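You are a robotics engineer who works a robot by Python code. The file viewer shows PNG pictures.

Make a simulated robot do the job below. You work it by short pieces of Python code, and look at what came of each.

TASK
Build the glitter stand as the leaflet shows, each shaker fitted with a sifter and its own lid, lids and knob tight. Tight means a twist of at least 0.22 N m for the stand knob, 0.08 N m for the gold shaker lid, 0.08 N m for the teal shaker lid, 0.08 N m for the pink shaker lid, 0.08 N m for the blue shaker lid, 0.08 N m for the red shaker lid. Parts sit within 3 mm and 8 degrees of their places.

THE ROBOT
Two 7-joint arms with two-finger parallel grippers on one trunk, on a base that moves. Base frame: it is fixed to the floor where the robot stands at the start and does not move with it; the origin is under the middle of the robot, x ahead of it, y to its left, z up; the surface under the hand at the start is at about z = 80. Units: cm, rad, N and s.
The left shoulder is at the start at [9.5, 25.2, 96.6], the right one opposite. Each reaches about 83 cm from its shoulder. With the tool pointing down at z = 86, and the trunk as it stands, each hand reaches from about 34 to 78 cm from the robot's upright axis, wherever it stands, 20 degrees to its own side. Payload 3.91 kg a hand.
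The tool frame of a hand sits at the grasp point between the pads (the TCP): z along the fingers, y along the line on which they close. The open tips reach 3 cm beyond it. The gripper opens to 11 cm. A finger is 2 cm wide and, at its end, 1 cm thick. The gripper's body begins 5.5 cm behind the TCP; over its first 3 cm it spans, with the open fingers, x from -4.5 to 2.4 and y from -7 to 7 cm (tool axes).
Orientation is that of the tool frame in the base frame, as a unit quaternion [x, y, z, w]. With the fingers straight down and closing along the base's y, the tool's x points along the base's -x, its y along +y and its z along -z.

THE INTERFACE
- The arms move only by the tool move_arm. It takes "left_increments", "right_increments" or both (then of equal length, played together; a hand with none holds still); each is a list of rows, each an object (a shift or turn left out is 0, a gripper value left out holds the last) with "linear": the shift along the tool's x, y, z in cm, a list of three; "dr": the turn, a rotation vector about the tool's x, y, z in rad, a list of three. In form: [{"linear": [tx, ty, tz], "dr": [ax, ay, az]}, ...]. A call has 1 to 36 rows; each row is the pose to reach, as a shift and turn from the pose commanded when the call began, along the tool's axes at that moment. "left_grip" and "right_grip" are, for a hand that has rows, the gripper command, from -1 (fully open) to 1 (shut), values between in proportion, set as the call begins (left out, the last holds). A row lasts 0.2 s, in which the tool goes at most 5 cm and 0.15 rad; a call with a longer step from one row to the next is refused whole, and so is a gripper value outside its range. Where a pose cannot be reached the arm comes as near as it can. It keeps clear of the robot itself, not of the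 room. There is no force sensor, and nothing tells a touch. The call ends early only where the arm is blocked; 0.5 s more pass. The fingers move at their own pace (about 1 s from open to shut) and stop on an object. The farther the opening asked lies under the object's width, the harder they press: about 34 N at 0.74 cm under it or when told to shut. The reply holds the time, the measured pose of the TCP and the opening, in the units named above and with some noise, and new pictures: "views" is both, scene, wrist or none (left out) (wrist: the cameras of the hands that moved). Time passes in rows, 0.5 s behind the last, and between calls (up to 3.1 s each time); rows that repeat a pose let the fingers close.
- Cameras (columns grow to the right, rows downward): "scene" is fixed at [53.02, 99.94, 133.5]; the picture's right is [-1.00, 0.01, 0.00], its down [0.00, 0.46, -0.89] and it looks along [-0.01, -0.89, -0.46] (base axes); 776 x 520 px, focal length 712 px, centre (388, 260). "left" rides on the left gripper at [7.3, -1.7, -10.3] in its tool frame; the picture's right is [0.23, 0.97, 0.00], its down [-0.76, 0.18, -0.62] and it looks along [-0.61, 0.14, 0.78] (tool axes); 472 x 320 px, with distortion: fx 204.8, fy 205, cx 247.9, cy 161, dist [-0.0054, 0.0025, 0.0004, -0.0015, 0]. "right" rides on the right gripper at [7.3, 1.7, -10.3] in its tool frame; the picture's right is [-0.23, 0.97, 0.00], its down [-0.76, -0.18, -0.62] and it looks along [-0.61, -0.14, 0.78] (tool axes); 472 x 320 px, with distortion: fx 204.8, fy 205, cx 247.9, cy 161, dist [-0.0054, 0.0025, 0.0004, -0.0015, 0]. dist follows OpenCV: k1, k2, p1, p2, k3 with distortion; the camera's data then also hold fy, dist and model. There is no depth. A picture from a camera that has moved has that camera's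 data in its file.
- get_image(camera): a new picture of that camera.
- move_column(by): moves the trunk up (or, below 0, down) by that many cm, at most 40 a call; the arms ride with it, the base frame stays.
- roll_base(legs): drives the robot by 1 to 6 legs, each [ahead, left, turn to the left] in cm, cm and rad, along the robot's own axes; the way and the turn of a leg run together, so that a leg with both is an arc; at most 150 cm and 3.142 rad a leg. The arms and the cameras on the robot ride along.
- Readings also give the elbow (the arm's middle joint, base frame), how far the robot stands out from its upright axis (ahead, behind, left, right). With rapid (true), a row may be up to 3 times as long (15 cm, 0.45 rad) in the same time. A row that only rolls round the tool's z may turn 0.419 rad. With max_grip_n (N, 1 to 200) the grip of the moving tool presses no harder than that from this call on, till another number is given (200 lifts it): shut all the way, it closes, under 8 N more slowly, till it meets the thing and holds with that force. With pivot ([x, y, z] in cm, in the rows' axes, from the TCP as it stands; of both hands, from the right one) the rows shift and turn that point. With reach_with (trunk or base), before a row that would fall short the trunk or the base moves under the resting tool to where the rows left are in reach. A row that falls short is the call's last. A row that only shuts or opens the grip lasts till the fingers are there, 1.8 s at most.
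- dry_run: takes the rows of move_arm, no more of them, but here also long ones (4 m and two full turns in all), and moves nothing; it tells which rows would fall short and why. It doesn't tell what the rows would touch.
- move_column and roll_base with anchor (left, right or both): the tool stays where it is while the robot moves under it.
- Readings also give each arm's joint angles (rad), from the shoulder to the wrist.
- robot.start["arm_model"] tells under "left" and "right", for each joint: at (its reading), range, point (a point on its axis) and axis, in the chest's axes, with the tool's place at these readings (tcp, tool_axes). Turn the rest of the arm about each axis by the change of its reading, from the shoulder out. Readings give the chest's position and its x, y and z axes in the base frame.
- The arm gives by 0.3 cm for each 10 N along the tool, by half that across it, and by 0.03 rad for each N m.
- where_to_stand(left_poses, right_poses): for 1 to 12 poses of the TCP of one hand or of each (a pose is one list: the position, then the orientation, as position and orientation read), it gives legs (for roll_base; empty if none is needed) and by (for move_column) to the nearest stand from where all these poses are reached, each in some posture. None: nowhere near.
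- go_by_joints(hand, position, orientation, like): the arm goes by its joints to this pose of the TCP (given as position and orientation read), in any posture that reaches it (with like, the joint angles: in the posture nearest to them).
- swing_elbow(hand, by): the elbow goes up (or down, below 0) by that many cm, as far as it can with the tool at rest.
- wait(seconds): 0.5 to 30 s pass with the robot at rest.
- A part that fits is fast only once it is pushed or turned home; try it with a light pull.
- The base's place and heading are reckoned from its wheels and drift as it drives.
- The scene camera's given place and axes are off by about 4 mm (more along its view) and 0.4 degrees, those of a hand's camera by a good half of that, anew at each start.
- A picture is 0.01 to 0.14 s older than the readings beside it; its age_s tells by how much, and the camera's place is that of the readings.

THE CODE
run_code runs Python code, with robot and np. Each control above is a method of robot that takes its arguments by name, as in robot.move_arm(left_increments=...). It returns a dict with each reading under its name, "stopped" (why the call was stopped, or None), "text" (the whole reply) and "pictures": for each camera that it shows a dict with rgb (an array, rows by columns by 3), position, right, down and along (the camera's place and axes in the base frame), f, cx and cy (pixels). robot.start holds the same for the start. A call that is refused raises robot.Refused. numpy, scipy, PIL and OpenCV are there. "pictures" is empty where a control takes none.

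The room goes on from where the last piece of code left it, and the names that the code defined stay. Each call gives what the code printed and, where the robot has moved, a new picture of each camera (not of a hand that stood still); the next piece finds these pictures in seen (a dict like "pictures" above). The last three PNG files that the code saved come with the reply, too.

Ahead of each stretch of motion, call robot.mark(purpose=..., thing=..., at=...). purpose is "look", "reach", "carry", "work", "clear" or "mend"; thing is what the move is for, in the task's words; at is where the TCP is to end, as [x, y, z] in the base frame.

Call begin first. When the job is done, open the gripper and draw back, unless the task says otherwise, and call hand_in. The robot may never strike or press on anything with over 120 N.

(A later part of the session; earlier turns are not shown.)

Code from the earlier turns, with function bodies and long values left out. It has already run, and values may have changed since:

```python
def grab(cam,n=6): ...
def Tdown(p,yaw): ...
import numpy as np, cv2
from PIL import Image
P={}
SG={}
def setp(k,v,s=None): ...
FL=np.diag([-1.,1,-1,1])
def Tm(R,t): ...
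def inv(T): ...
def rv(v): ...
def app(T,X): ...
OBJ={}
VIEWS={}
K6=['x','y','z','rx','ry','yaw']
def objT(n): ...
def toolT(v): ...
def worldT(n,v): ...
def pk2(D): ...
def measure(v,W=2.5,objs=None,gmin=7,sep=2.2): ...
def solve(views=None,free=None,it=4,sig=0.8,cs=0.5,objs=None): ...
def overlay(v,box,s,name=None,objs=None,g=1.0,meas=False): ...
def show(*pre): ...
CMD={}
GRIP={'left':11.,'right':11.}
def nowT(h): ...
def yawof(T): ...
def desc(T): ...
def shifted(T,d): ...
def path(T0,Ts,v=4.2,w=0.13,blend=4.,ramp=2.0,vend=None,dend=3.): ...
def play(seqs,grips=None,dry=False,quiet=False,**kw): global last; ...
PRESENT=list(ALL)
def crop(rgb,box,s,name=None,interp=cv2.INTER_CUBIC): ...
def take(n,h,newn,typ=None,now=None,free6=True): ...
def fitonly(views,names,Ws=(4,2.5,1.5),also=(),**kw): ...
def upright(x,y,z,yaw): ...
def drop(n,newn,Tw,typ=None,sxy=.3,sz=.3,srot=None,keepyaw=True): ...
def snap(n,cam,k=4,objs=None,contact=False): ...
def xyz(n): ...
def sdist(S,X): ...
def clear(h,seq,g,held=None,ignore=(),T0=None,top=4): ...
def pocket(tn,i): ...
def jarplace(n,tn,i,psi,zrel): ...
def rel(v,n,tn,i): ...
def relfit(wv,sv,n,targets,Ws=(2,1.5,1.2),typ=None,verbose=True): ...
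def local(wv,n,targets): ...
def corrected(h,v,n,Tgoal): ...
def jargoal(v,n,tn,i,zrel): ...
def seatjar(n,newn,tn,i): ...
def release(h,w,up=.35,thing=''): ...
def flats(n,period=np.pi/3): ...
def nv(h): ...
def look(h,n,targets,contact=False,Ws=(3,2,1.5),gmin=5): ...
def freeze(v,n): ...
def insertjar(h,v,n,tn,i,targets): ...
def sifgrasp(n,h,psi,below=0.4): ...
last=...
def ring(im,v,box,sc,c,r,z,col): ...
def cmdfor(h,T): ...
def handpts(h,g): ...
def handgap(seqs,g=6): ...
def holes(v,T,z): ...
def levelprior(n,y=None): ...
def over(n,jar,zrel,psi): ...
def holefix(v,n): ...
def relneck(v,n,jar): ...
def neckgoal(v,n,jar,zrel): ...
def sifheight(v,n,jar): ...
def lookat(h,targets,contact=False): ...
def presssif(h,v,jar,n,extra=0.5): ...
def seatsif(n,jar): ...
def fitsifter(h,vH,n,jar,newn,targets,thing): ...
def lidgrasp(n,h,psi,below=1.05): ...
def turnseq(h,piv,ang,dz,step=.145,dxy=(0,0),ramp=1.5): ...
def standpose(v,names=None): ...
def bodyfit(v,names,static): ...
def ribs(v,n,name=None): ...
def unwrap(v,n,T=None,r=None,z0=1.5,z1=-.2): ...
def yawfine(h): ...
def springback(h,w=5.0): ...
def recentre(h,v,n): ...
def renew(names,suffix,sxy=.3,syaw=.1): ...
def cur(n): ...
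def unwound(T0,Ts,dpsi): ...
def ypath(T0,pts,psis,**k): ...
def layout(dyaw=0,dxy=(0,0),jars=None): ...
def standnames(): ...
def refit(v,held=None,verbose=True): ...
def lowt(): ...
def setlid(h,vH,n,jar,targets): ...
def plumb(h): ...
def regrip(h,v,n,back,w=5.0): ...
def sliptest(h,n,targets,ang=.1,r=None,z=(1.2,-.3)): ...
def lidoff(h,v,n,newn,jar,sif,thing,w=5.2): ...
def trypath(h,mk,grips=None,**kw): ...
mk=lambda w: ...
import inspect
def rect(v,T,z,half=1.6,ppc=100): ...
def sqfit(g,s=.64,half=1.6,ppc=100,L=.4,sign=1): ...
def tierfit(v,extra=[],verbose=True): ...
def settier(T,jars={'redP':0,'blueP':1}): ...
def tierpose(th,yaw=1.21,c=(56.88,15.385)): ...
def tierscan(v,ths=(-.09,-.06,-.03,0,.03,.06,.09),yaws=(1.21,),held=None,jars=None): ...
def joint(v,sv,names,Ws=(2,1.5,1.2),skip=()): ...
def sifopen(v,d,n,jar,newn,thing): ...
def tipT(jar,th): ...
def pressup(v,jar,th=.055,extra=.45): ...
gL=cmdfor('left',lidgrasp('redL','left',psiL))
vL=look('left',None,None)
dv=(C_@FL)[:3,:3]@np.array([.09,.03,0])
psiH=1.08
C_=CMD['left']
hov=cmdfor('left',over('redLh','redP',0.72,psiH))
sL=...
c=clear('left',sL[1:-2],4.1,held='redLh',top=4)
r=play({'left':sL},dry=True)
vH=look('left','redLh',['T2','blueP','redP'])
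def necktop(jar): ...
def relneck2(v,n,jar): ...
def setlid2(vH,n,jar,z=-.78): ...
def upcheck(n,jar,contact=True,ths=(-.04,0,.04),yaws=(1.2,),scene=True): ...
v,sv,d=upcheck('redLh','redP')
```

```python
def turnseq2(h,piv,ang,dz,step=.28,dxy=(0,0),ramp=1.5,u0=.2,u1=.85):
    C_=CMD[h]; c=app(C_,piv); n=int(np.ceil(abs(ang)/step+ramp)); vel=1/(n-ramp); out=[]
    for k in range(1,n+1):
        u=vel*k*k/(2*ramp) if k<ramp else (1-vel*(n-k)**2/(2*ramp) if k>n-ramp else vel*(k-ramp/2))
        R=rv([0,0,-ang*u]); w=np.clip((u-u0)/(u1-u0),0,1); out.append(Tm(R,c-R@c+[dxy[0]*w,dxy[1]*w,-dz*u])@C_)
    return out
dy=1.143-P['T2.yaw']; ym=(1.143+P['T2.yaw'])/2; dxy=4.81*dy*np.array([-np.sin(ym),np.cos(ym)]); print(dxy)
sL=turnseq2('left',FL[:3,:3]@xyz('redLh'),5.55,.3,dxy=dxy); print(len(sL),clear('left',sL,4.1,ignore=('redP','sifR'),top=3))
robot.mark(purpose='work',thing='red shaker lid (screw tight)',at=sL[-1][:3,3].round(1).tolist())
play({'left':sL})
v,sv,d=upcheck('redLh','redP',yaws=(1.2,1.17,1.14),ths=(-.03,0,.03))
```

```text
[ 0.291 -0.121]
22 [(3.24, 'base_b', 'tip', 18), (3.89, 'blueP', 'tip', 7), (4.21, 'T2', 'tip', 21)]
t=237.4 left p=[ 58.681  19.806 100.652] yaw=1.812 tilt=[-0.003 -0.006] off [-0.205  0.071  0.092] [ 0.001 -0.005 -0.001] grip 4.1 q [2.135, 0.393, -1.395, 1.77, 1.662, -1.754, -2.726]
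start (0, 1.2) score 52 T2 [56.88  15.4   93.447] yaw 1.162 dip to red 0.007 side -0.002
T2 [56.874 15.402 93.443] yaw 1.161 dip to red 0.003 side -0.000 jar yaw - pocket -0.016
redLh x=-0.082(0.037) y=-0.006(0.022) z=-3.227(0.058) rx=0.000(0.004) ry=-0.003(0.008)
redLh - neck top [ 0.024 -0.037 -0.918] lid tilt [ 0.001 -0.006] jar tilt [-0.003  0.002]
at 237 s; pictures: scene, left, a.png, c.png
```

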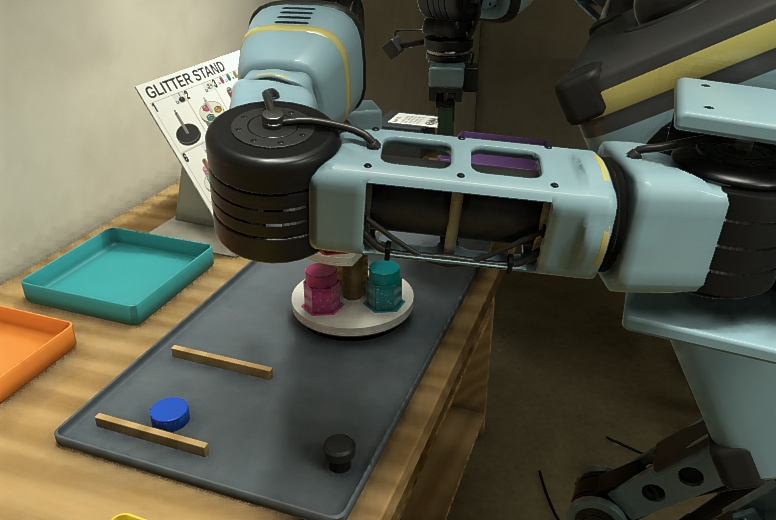

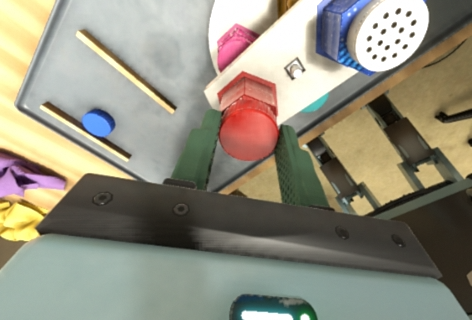

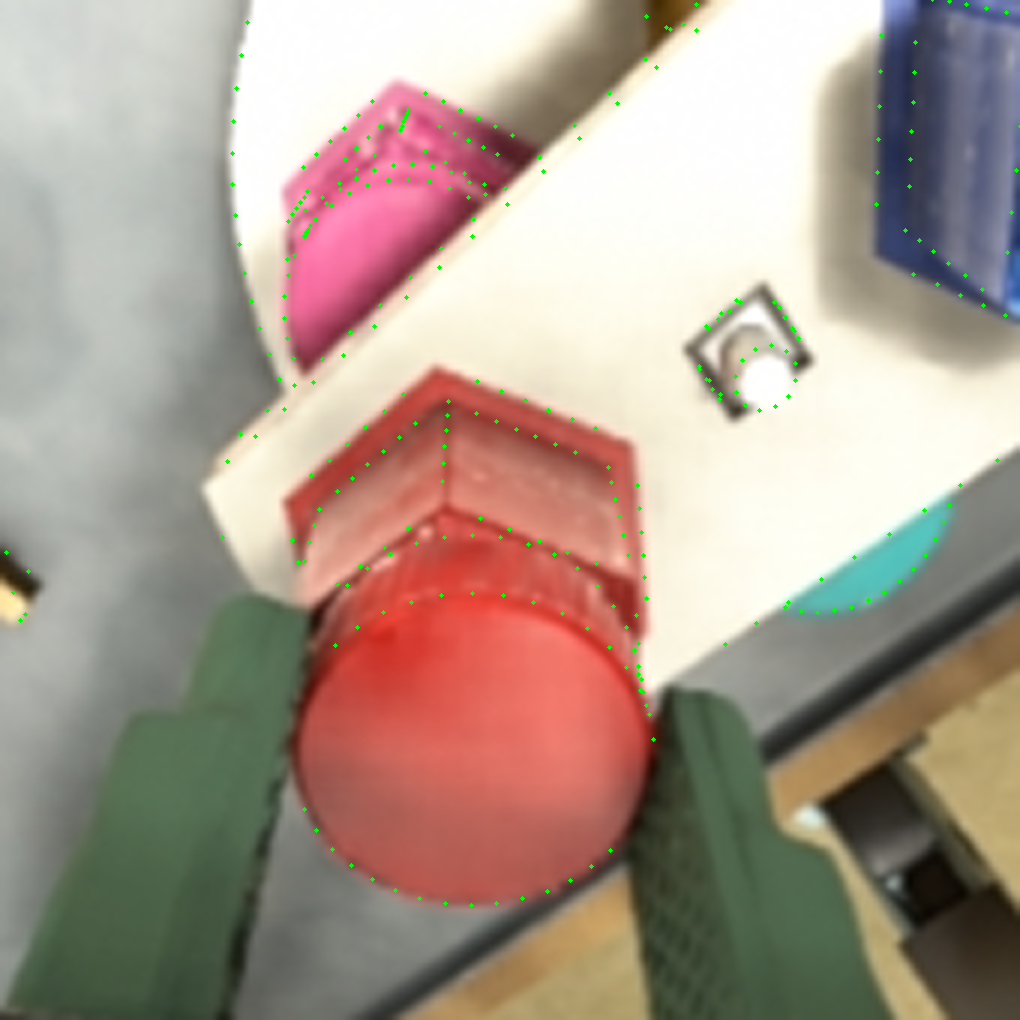

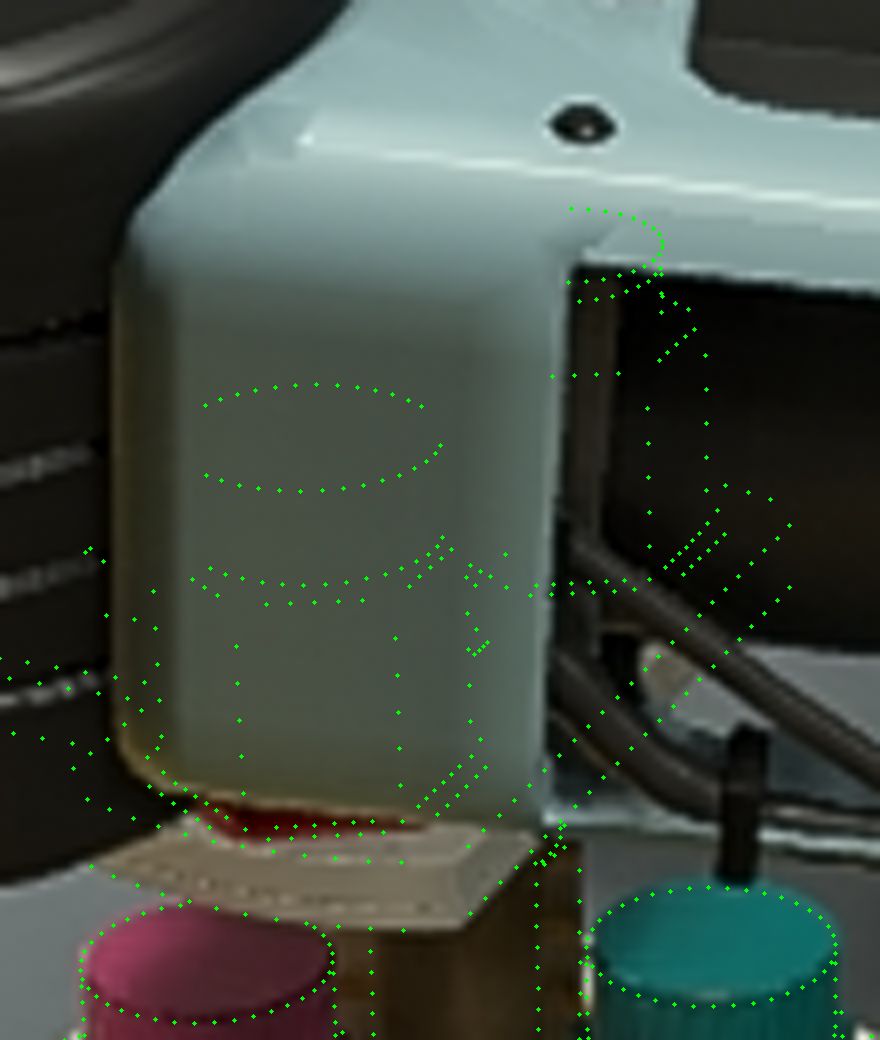

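```python
setp('redLh.z',-3.3,.05)
tq=regrip('left',v,'redLh',2.2)
v=look('left','redLh',['T2'],True); show('redLh')
dy=1.14-P['T2.yaw']; dxy=4.81*dy*np.array([-np.sin(1.15),np.cos(1.15)]); print(dxy)
play({'left':turnseq2('left',FL[:3,:3]@xyz('redLh'),2.0,.07,step=.22,dxy=dxy,u0=.1,u1=.6)})
v=sliptest('left','redLh',['T2'])
tierscan(v,ths=(-.03,0,.03),yaws=(1.16,1.14,1.12)); fitonly([v['n']],['redP','redLh'],Ws=(2,1.5,1.2),gmin=5); show('redP','redLh'); relneck2(v,'redLh','redP')
overlay(v,(150,0,440,180),4,'a.png')
```

```text
opened 4.99 hand sprang on by 0.0023 rad -> 0.076 N m; shift [ 0.009  0.003 -0.145]
t=239.9 left p=[ 58.852  19.585 100.557] yaw=-2.264 tilt=[ 0.004 -0.005] off [-0.01   0.019 -0.023] [ 0.    -0.004  0.006] grip 4.99 q [2.236, 0.393, -1.494, 1.759, 1.733, -1.681, -0.529]
t=241.0 left p=[ 58.803  19.575 100.611] yaw=-2.271 tilt=[ 0.005 -0.004] off [-0.06   0.009  0.031] [ 0.002 -0.003 -0.001] grip 4.04 q [2.236, 0.393, -1.494, 1.759, 1.733, -1.681, -0.538]
redLh x=-0.134(0.028) y=0.024(0.023) z=-3.262(0.042) rx=0.000(0.004) ry=-0.006(0.009)
[ 0.091 -0.041]
t=243.8 left p=[ 58.861  19.884 100.591] yaw=2.014 tilt=[-0.003 -0.005] off [-0.16   0.117  0.081] [ 0.    -0.002  0.001] grip 4.09 q [2.164, 0.396, -1.41, 1.766, 1.681, -1.744, -2.527]
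t=245.0 left p=[ 58.931  19.801 100.478] yaw=1.913 tilt=[-0.002 -0.004] off [-0.103  0.033 -0.032] [ 0.001 -0.002  0.   ] grip 4.03 q [2.159, 0.394, -1.403, 1.765, 1.677, -1.749, -2.628]
hand turned 0.101; ribs moved against the hand by 0.118
start (0, 1.12) score 69 T2 [56.883 15.395 93.446] yaw 1.123 dip to red -0.003 side -0.004
redP x=58.944(0.037) y=19.713(0.043) z=92.766(0.057) rx=0.006(0.010) ry=0.004(0.009) yaw=1.631(0.016)
redLh x=-0.051(0.031) y=0.022(0.028) z=-3.273(0.046) rx=-0.000(0.004) ry=-0.002(0.009)
redLh - neck top [-0.016  0.088 -1.152] lid tilt [ 0.001 -0.004] jar tilt [0.006 0.004]
at 245 s; pictures: scene, left, b.png, a.png
```

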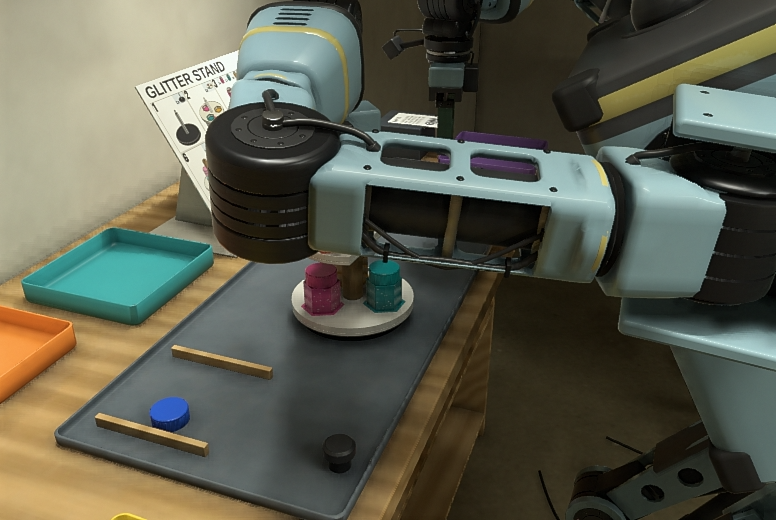

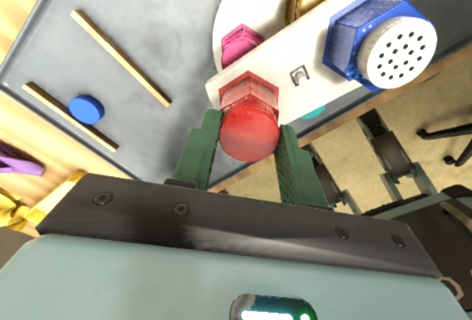

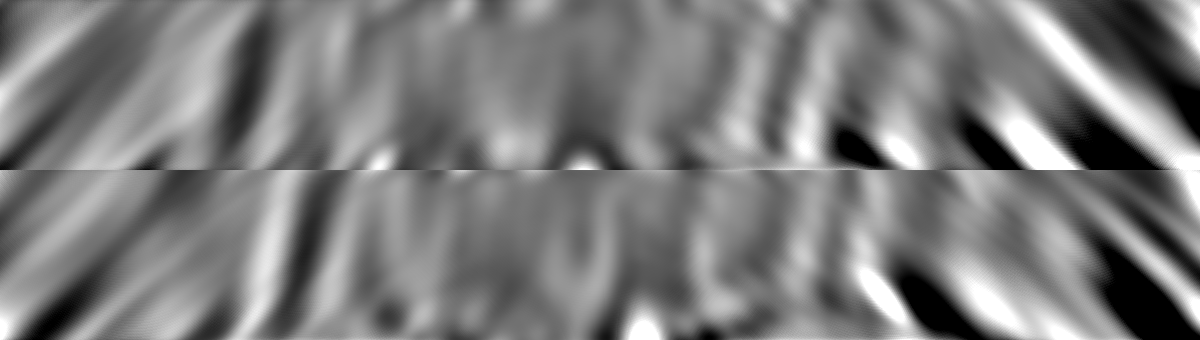

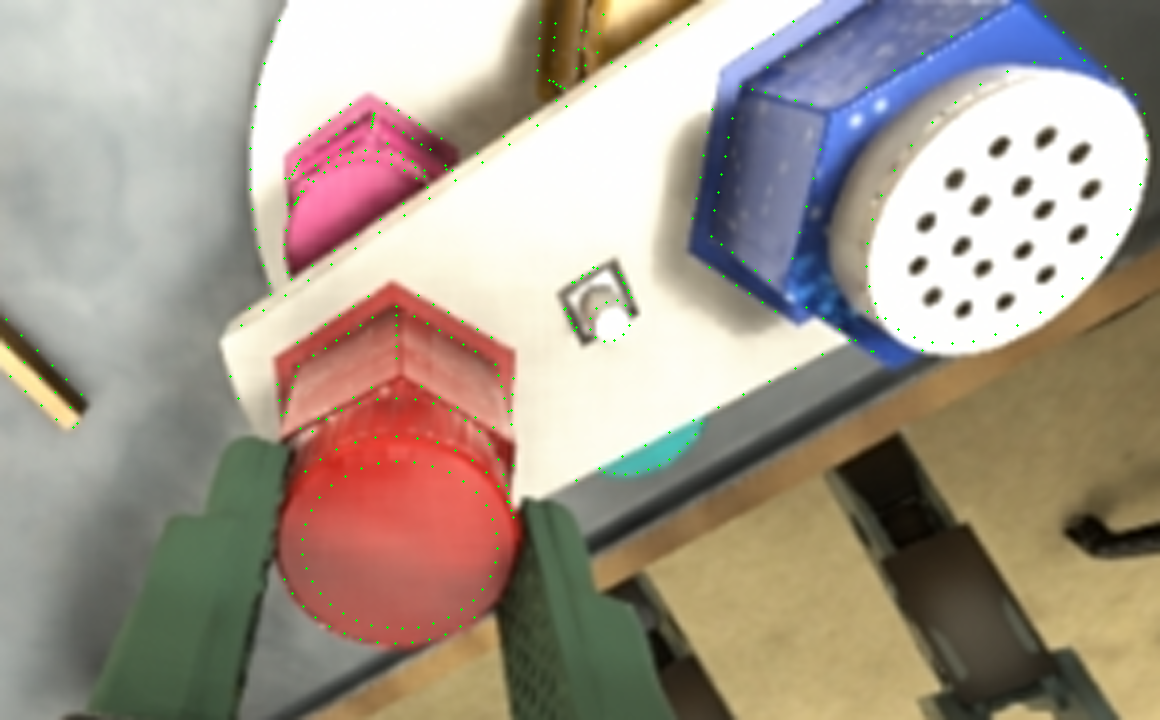

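```python
SG['redP.yaw']=.2; v['objs']=[m for m in v['objs'] if m!='sifR']; v['blocks']=[]
fitonly([v['n']],['redP','redLh','T2'],Ws=(2,1.5,1.2),gmin=4); show('redP','T2'); print('jar - pocket yaw %.3f'%(P['redP.yaw']-P['T2.yaw']-np.pi/6))
overlay(v,(205,60,295,165),10,'a.png',meas=True)
crop(np.clip(v['img'],0,255).astype(np.uint8),(205,60,295,165),10,'b.png')
```

```text
redP x=58.946(0.038) y=19.713(0.043) z=92.765(0.057) rx=0.006(0.010) ry=0.004(0.009) yaw=1.623(0.019)
T2 x=56.881(0.015) y=15.379(0.014) z=93.447(0.040) rx=0.008(0.014) ry=0.004(0.009) yaw=1.124(0.004)
jar - pocket yaw -0.025
at 245 s; pictures: a.png, b.png
```

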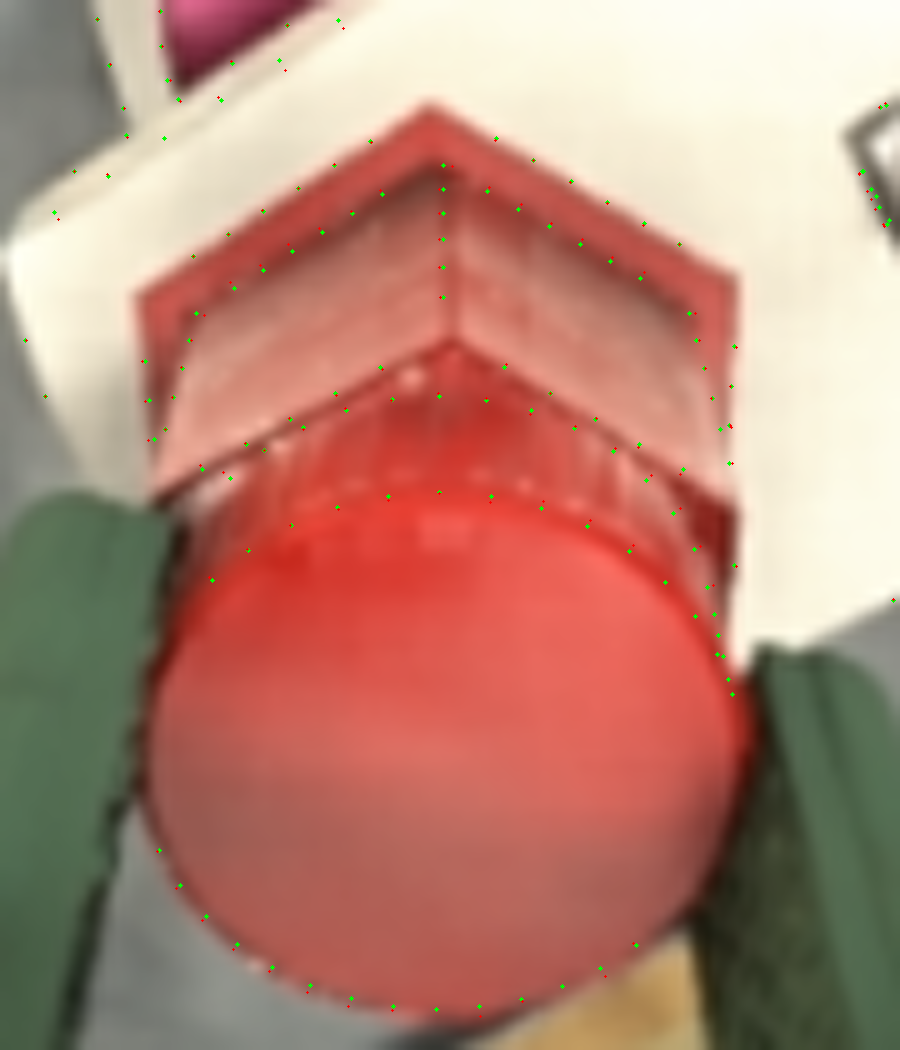

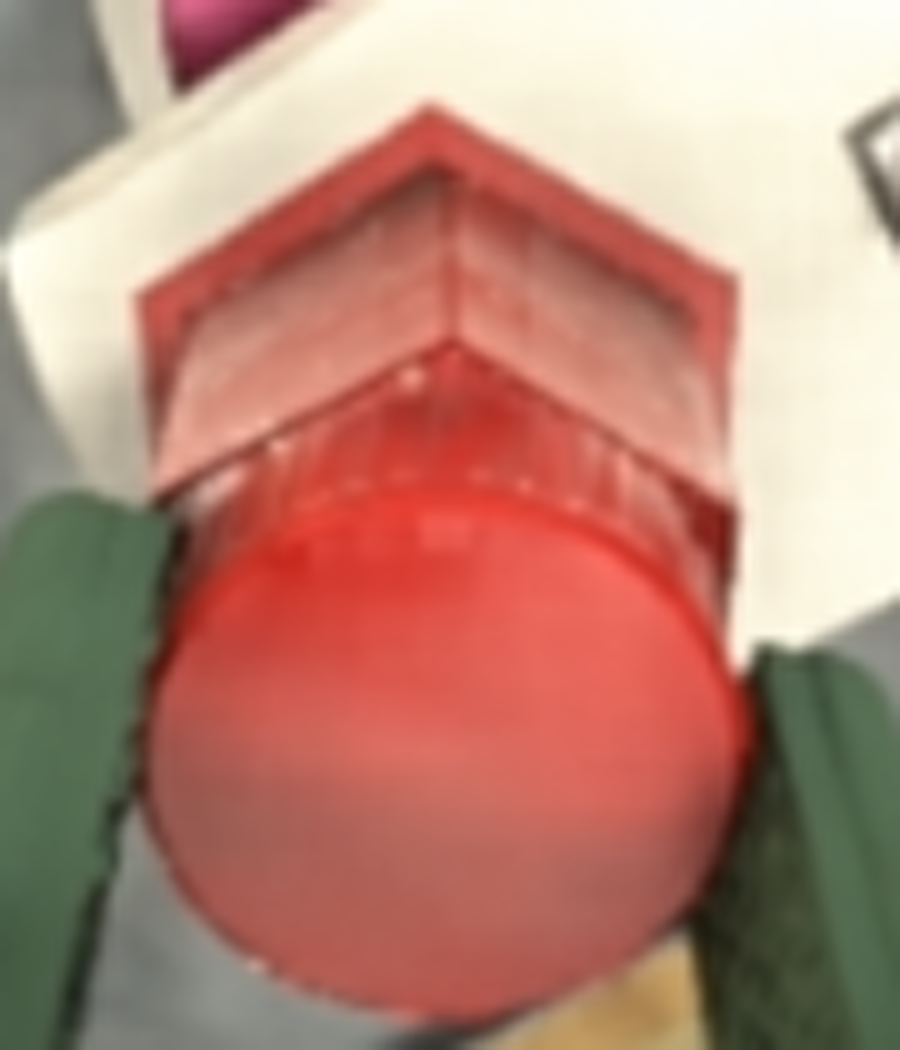

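```python
Ls=[k for k in VIEWS if VIEWS[k]['cam']=='left']; va,vb=VIEWS[Ls[-2]],VIEWS[Ls[-1]]
def rimcmp(va,vb,n,z0=1.62,z1=.5,r=None):
    Th=FL@objT(n); U=[unwrap(a,None,T=toolT(a)@Th,r=r,z0=z0,z1=z1) for a in(va,vb)]
    return np.vstack([U[0],np.zeros((4,1200),np.uint8),U[1]])
Image.fromarray(rimcmp(va,vb,'redLh')).save('a.png')
ims=[crop(np.clip(a['img'],0,255).astype(np.uint8)[...,1].repeat(1,0),(215,88,285,125),14,interp=cv2.INTER_LANCZOS4) for a in(va,vb)]
Image.fromarray(np.clip((np.vstack(ims).astype(float)-30)*1.8,0,255).astype(np.uint8)).save('b.png')
```

```text
at 245 s; pictures: a.png, b.png
```

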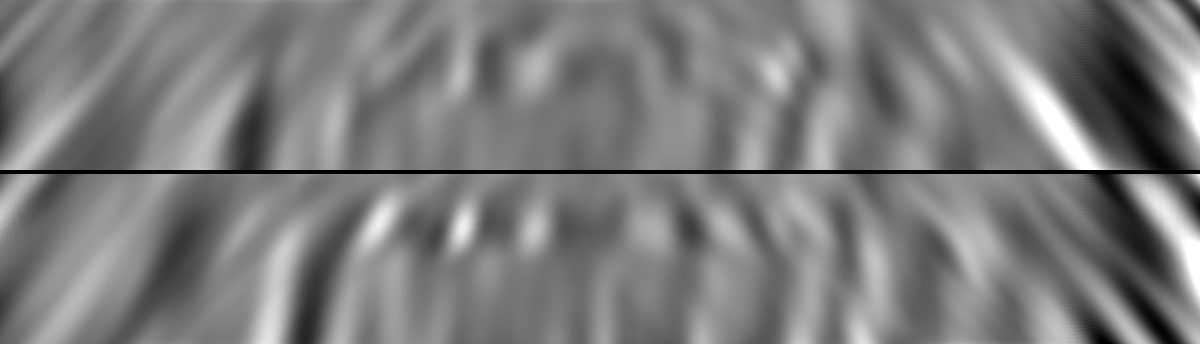

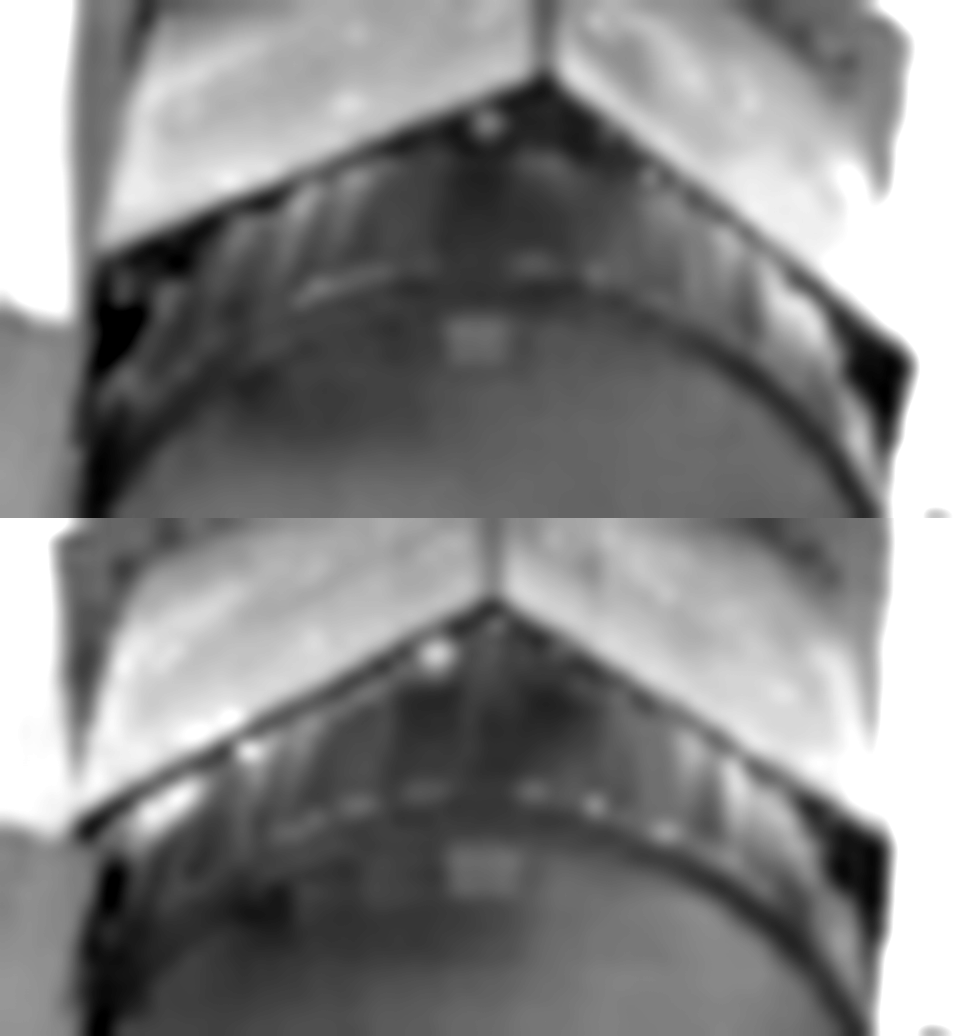

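```python
def yawavg(h,k=8): return np.mean([yawof(nowT(h)) for _ in range(k)])
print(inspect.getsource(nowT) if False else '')
y0=yawavg('left'); q0=np.array(last['left_joint angles'])
robot.mark(purpose='clear',thing='red shaker lid',at=(CMD['left'][:3,3]+[0,0,3]).round(1).tolist())
T=worldT('redLh',v)
play({'left':[CMD['left']]},{'left':5.2})
y1=yawavg('left'); print('sprang on %.4f rad -> %.2f N m'%(y0-y1,(y0-y1)/.03), (np.array(last['left_joint angles'])-q0).round(4))
```

```text
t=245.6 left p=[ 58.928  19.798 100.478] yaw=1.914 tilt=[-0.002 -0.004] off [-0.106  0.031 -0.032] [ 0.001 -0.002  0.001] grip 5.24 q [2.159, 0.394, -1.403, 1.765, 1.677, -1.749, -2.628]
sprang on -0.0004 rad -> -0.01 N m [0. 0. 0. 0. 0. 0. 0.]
at 246 s; pictures: scene, left
```

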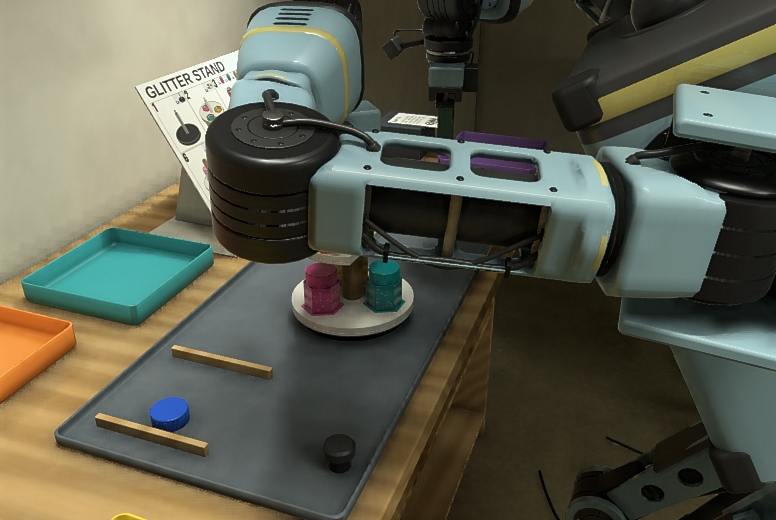

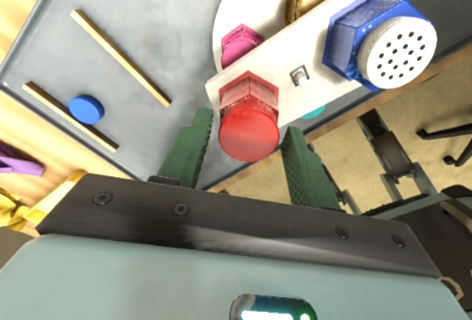

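```python
robot.mark(purpose='work',thing='red shaker lid (screw tight)',at=CMD['left'][:3,3].round(1).tolist())
v=look('left','redLh',['T2']); show('redLh')
piv=FL[:3,:3]@xyz('redLh'); c=app(toolT(v),piv); sq=turnseq2('left',piv,-1.3,0,step=.38,dxy=(c-toolT(v)[:3,3])[:2],u0=0,u1=1)
play({'left':sq}); play({'left':[CMD['left']]},{'left':0},max_grip_n=8)
setp('redLh.x',0,.15); setp('redLh.y',0,.05)
v=look('left','redLh',['T2'],True); show('redLh')
play({'left':turnseq2('left',FL[:3,:3]@xyz('redLh'),1.0,.02,step=.2)})
print('yaw off %.4f'%((yawavg('left')-yawof(CMD['left'])+np.pi)%(2*np.pi)-np.pi))
def sliptest2(n,ang=.05,r=None,z=(1.25,.15)):
    h='left'; va=look(h,n,['T2'],True); va['img']=grab(h,12)['f32']; y0=yawavg(h)
    play({h:turnseq2(h,FL[:3,:3]@xyz(n),ang,0,step=.06,ramp=1)})
    v=look(h,n,['T2'],True); v['img']=grab(h,12)['f32']; y1=yawavg(h); Th=FL@objT(n)
    U=[unwrap(a,None,T=toolT(a)@Th,r=r,z0=z[0],z1=z[1]) for a in(va,v)]; Image.fromarray(np.vstack(U)).save('b.png')
    a,b=[np.clip(u[:,200:1000].astype(float)-128,-60,60) for u in U]; cc=np.array([(a[:,100:700]*b[:,100+s:700+s]).sum() for s in range(-60,100)])
    print('hand turned %.3f; ribs moved against the hand by %.3f; yaw off %.4f'%((y0-y1+np.pi)%(2*np.pi)-np.pi,(np.argmax(cc)-60)*2.4/1200,(y1-yawof(CMD[h])+np.pi)%(2*np.pi)-np.pi)); print((cc[::5]/cc.max()).round(2)); return v
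v=sliptest2('redLh')
tierscan(v,ths=(-.03,0,.03),yaws=(1.14,1.12,1.10)); SG['redP.yaw']=.1; fitonly([v['n']],['redP','redLh'],Ws=(2,1.5,1.2),gmin=5); show('redP','redLh'); relneck2(v,'redLh','redP')
overlay(v,(150,0,440,180),4,'a.png')
```

```text
redLh x=-0.040(0.027) y=0.015(0.018) z=-3.244(0.042) rx=0.000(0.004) ry=-0.006(0.009)
t=247.1 left p=[ 59.004  19.663 100.52 ] yaw=-3.072 tilt=[ 0.005 -0.006] off [ 0.003 -0.009  0.01 ] [ 0.004 -0.002 -0.002] grip 5.24 q [2.192, 0.394, -1.45, 1.759, 1.702, -1.716, -1.337]
t=248.4 left p=[ 58.986  19.674 100.519] yaw=-3.071 tilt=[ 0.005 -0.006] off [-0.015  0.002  0.009] [ 0.004 -0.002 -0.001] grip 4.07 q [2.192, 0.393, -1.45, 1.758, 1.702, -1.716, -1.337]
redLh x=-0.024(0.027) y=0.022(0.020) z=-3.263(0.042) rx=0.000(0.004) ry=-0.008(0.009)
t=250.3 left p=[ 59.03   19.712 100.483] yaw=2.213 tilt=[-0.002 -0.006] off [-0.002  0.015 -0.007] [ 0.    -0.003 -0.   ] grip 4.09 q [2.15, 0.394, -1.415, 1.763, 1.67, -1.737, -2.332]
yaw off -0.0000
t=251.0 left p=[ 58.876  19.86  100.455] yaw=2.170 tilt=[-0.002 -0.006] off [-0.157  0.164 -0.035] [ 0.001 -0.003  0.006] grip 4.12 q [2.149, 0.394, -1.414, 1.763, 1.669, -1.738, -2.375]
hand turned 0.044; ribs moved against the hand by 0.044; yaw off 0.0064
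[ 0.09  0.01 -0.08 -0.19 -0.31 -0.43 -0.53 -0.58 -0.58 -0.51 -0.37 -0.15  0.12  0.4   0.67  0.88  0.99  0.98  0.87  0.66  0.41  0.13 -0.11 -0.31 -0.44 -0.51
 -0.52 -0.48 -0.41 -0.33 -0.25 -0.16]
start (0.03, 1.12) score 80 T2 [56.88  15.413 93.455] yaw 1.121 dip to red 0.008 side -0.002
redP x=58.963(0.042) y=19.732(0.039) z=92.711(0.058) rx=0.001(0.009) ry=0.002(0.009) yaw=1.609(0.016)
redLh x=-0.001(0.028) y=0.027(0.023) z=-3.260(0.044) rx=0.000(0.004) ry=-0.007(0.009)
redLh - neck top [-0.03   0.045 -1.097] lid tilt [ 0.004 -0.002] jar tilt [0.001 0.002]
at 251 s; pictures: scene, left, b.png, a.png
```

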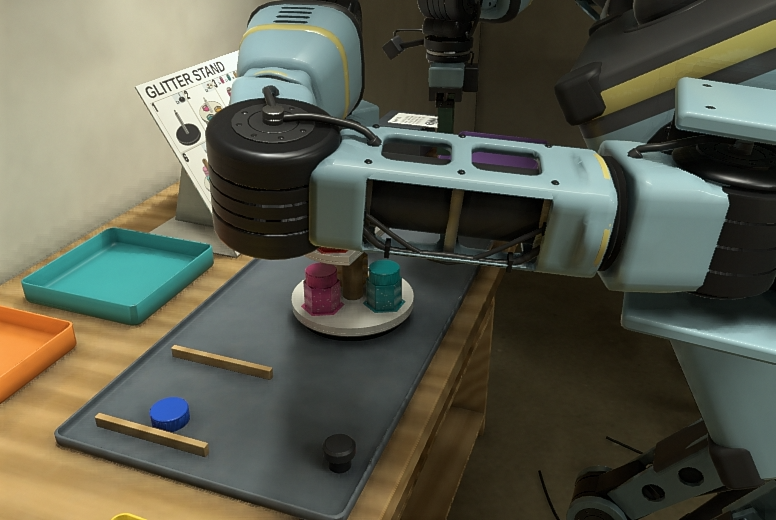

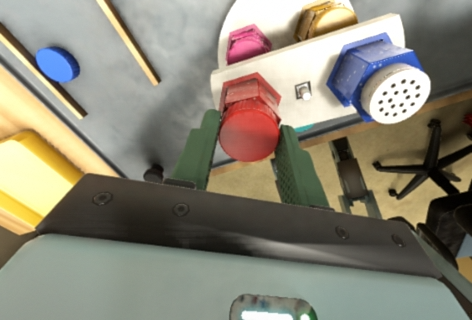

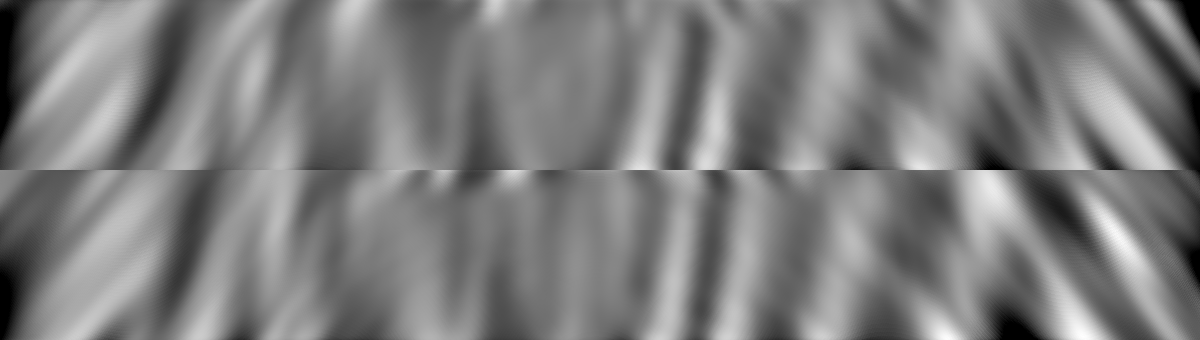

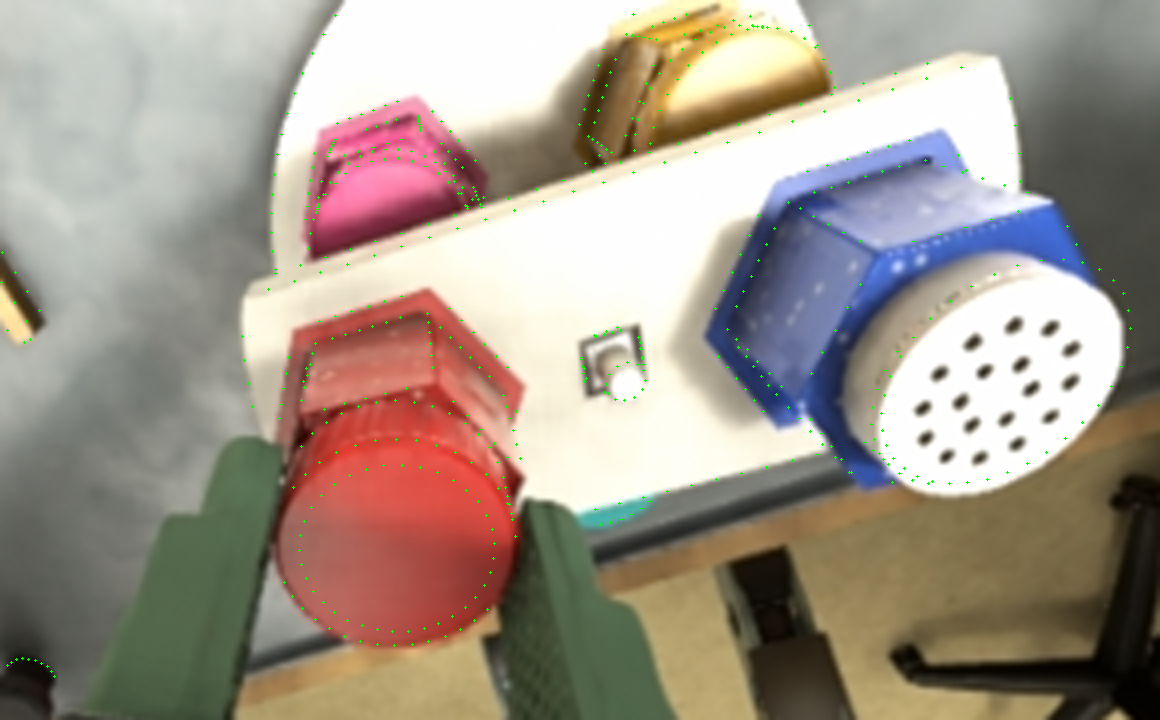

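```python
y0=yawavg('left')
robot.mark(purpose='clear',thing='red shaker lid',at=(CMD['left'][:3,3]+[0,0,3]).round(1).tolist())
T=worldT('redLh',v); drop('redLh','redLP',T,sxy=.08,sz=.06,srot=.015); PRESENT.remove('sifR'); OBJ['redP']['typ']='jarl'
play({'left':[CMD['left']]},{'left':5.3})
y1=yawavg('left'); print('sprang on %.4f rad -> %.2f N m'%(y0-y1,(y0-y1)/.03))
gL=cmdfor('left',lidgrasp('blueL','left',-1.93)); C_=CMD['left']; p0=C_[:3,3]; y0=yawof(C_)-2*np.pi
sL=ypath(C_,[p0+[0,0,2.6],p0+[7,7.5,2.2],gL[:3,3]+[0,0,4.5],gL[:3,3]],[y0,y0+.1,y0+.9,-1.93,-1.93],blend=[1.2,4,2.5],v=3.6,w=.143,vend=1.0,dend=2.5)
c=clear('left',sL,5.3,top=4); print(len(sL),c)
r=play({'left':sL},dry=True); print(r['text'] if isinstance(r,dict) else r)
assert c[0][0]>.4
robot.mark(purpose='reach',thing='blue shaker lid',at=gL[:3,3].round(1).tolist())
play({'left':sL})
vL=look('left',None,None); fitonly([vL['n']],['blueL'],Ws=(2.5,1.5,1.2),gmin=5); show('blueL'); print(desc(inv(toolT(vL)@FL)@objT('blueL')))
overlay(vL,(100,20,400,200),4,'a.png')
sv=snap(nv('scene'),'scene'); overlay(sv,(295,150,405,280),8,'c.png')
```

```text
t=251.5 left p=[ 58.996  19.604 100.601] yaw=2.163 tilt=[-0.003 -0.006] off [-0.037 -0.093  0.111] [-0.001 -0.003 -0.   ] grip 5.33 q [2.147, 0.394, -1.412, 1.763, 1.669, -1.738, -2.384]
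sprang on 0.0068 rad -> 0.23 N m
21 [(0.46, 'redLP', 'tip', 1), (0.49, 'blueL', 'tip', 18), (0.88, 'redP', 'tip', 0), (1.88, 'bat1', 'tip', 20)]
every row is in reach
t=256.2 left p=[76.542 38.181 84.051] yaw=-1.931 tilt=[0.003 0.004] off [-0.053  0.153 -0.084] [ 0.003  0.004 -0.001] grip 5.33 q [1.937, 0.791, -1.588, 1.485, 1.484, -1.447, -0.874]
blueL x=76.633(0.055) y=37.975(0.031)
p=[ 0.042  0.156 -3.311] yaw=-1.211 tilt=[-0.005  0.002]
at 256 s; pictures: scene, left, a.png, c.png
```

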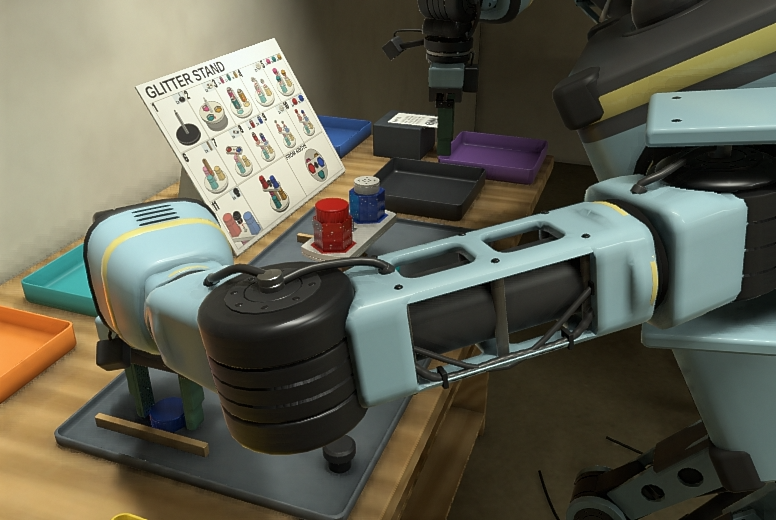

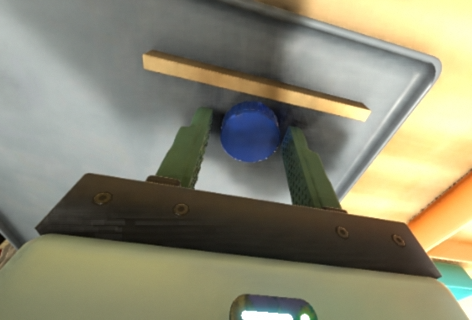

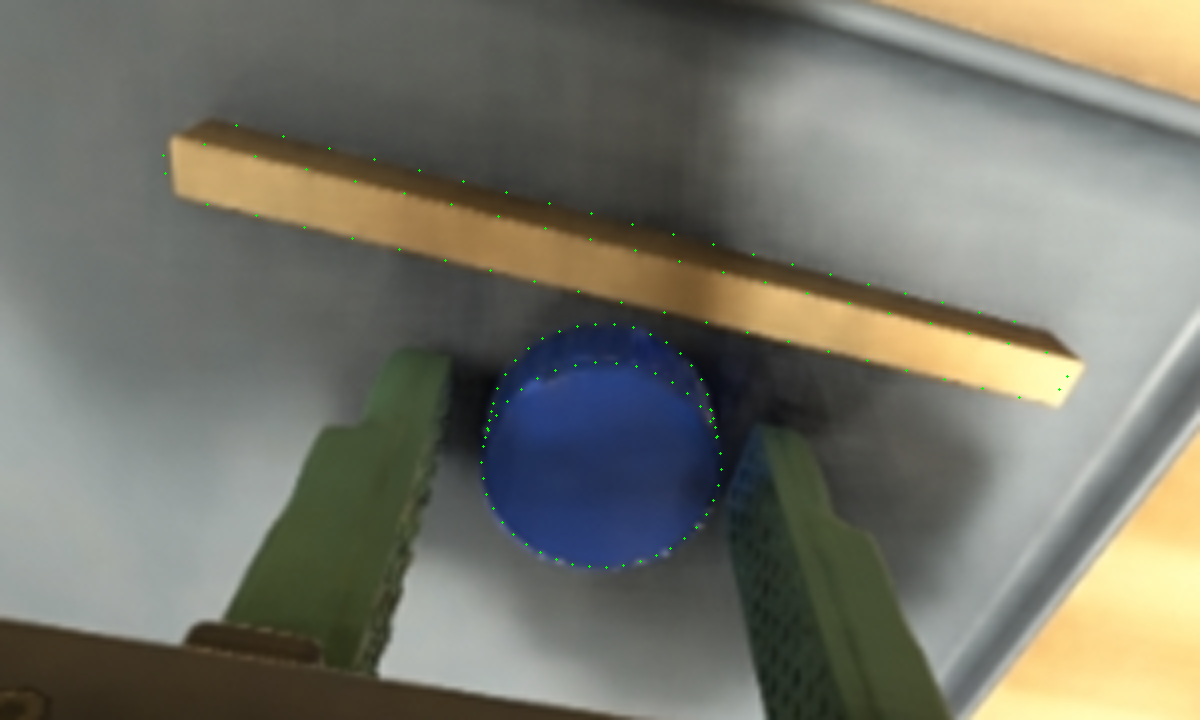

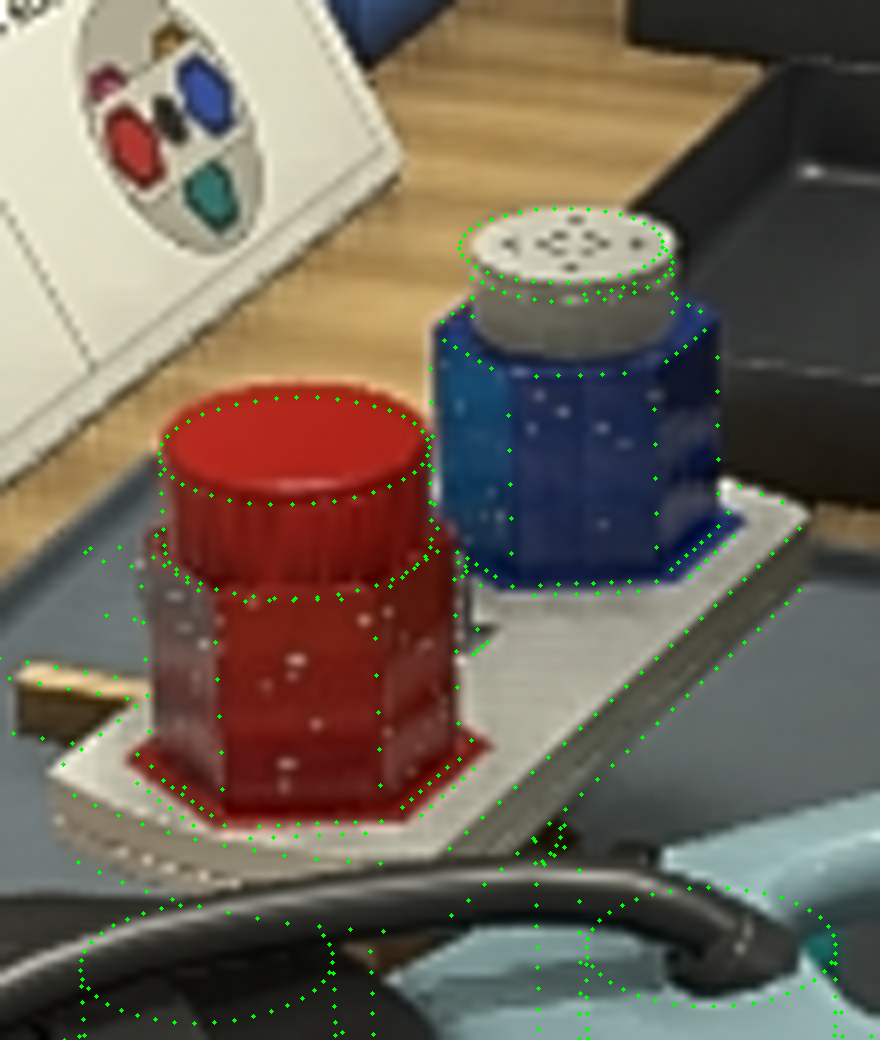

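```python
def tops():
    for s,j,z in(('sifB','blueP',P['j.h']+.3-P['s.h']),('redLP','redP',P['j.h']-1.08),('blueLP','blueP',P['j.h']-1.08)):
        if s in PRESENT:
            for a,x in zip('xyz',app(objT(j),[0,0,z])): setp(s+'.'+a,x,.06)
            if s!='sifB':
                for a in('rx','ry'): setp(s+'.'+a,P[j+'.'+a],.01)
settier(upright(56.88,15.385,93.48,1.122)); setp('redP.yaw',1.6,.03); tops()
sv['blocks']=[]
for W in(2,1.5,1.2):
    measure(sv,W,objs=['redP','blueP','redLP','sifB'],gmin=5); solve([sv['n']],free=lambda q:q.split('.')[0] in('redP','blueP','redLP','sifB') and q.split('.')[1] in K6,cs=W/3)
show('redP','redLP','blueP','sifB'); overlay(sv,(295,150,405,280),8,'b.png')
C_=CMD['left']; dv=(C_@FL)[:3,:3]@np.array([.04,.14,0])
play({'left':[shifted(C_,dv)]},{'left':0},max_grip_n=8)
take('blueL','left','blueLh',now=shifted(toolT(vL),dv)); levelprior('blueLh',0.02)
v=look('left','blueLh',[],True); show('blueLh')
assert 3.9<GRIP['left']<4.3
psiH=.45; C_=CMD['left']; hov=cmdfor('left',over('blueLh','blueP',0.72,psiH))
sL=path(C_,[shifted(C_,[0,0,3.5]),Tdown([64,15.5,103],psiH-.55),shifted(hov,[1.3,.4,1.2]),hov],blend=[2.5,5,1.2],v=3.2,w=.143,ramp=2.5,vend=.8,dend=1.5)
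c=clear('left',sL[1:-2],4.1,held='blueLh',top=4); print(len(sL),c)
r=play({'left':sL},dry=True); print(r['text'] if isinstance(r,dict) else r)
assert c[0][0]>.4 and min(x[0] for x in c if x[1] in('redLP','redP','T2'))>1 if any(x[1] in('redLP','redP','T2') for x in c) else True
robot.mark(purpose='carry',thing='blue shaker lid',at=(hov[:3,3]-[0,0,1.45]).round(1).tolist())
play({'left':sL})
vH=look('left','blueLh',['T2','blueP','redP']); fitonly([vH['n']],['blueLh','blueP'],Ws=(2,1.5,1.2),gmin=5); local(vH['n'],'blueLh',['blueP']); show('blueLh','blueP'); relneck2(vH,'blueLh','blueP')
overlay(vH,(170,30,340,200),6,'a.png',meas=True)
sv=snap(nv('scene'),'scene'); overlay(sv,(295,150,405,280),8,'c.png')
```

```text
redP x=58.950(0.035) y=19.704(0.057) z=92.805(0.045) rx=0.007(0.013) ry=-0.000(0.010) yaw=1.606(0.019)
redLP x=58.953(0.028) y=19.678(0.055) z=97.405(0.029) rx=-0.000(0.008) ry=0.000(0.009)
blueP x=54.785(0.036) y=11.034(0.057) z=92.825(0.040) rx=0.008(0.011) ry=-0.004(0.008) yaw=1.650(0.023)
sifB x=54.780(0.031) y=11.040(0.056) z=97.707(0.029)
t=257.2 left p=[76.708 38.069 84.129] yaw=-1.932 tilt=[0.002 0.003] off [-0.003  0.128 -0.006] [ 0.002  0.003 -0.002] grip 4.1 q [1.937, 0.785, -1.587, 1.475, 1.484, -1.449, -0.88]
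blueLh x=-0.019(0.026) y=0.065(0.021) z=-3.319(0.035) rx=0.000(0.004) ry=0.002(0.009)
23 [(0.84, 'sifB', 'held', 19), (0.88, 'bat1', 'held', 0), (1.11, 'blueP', 'held', 19), (1.39, 'redLP', 'tip', 15)]
every row is in reach
t=262.1 left p=[ 54.649  10.939 102.373] yaw=0.453 tilt=[ 0.004 -0.003] off [-0.275 -0.042 -0.105] [ 0.003 -0.001  0.003] grip 4.1 q [2.267, 0.119, -1.485, 1.548, 1.756, -1.686, 2.251]
blueLh x=-0.022(0.025) y=0.031(0.020) z=-3.325(0.035) rx=0.000(0.004) ry=0.004(0.008)
blueP x=54.804(0.041) y=11.069(0.038) z=92.780(0.058) rx=-0.003(0.009) ry=0.003(0.010) yaw=1.656(0.015)
blueLh - neck top [-0.083 -0.143  0.692] lid tilt [0.002 0.001] jar tilt [-0.003  0.003]
at 262 s; pictures: scene, left, b.png, a.png, c.png
```

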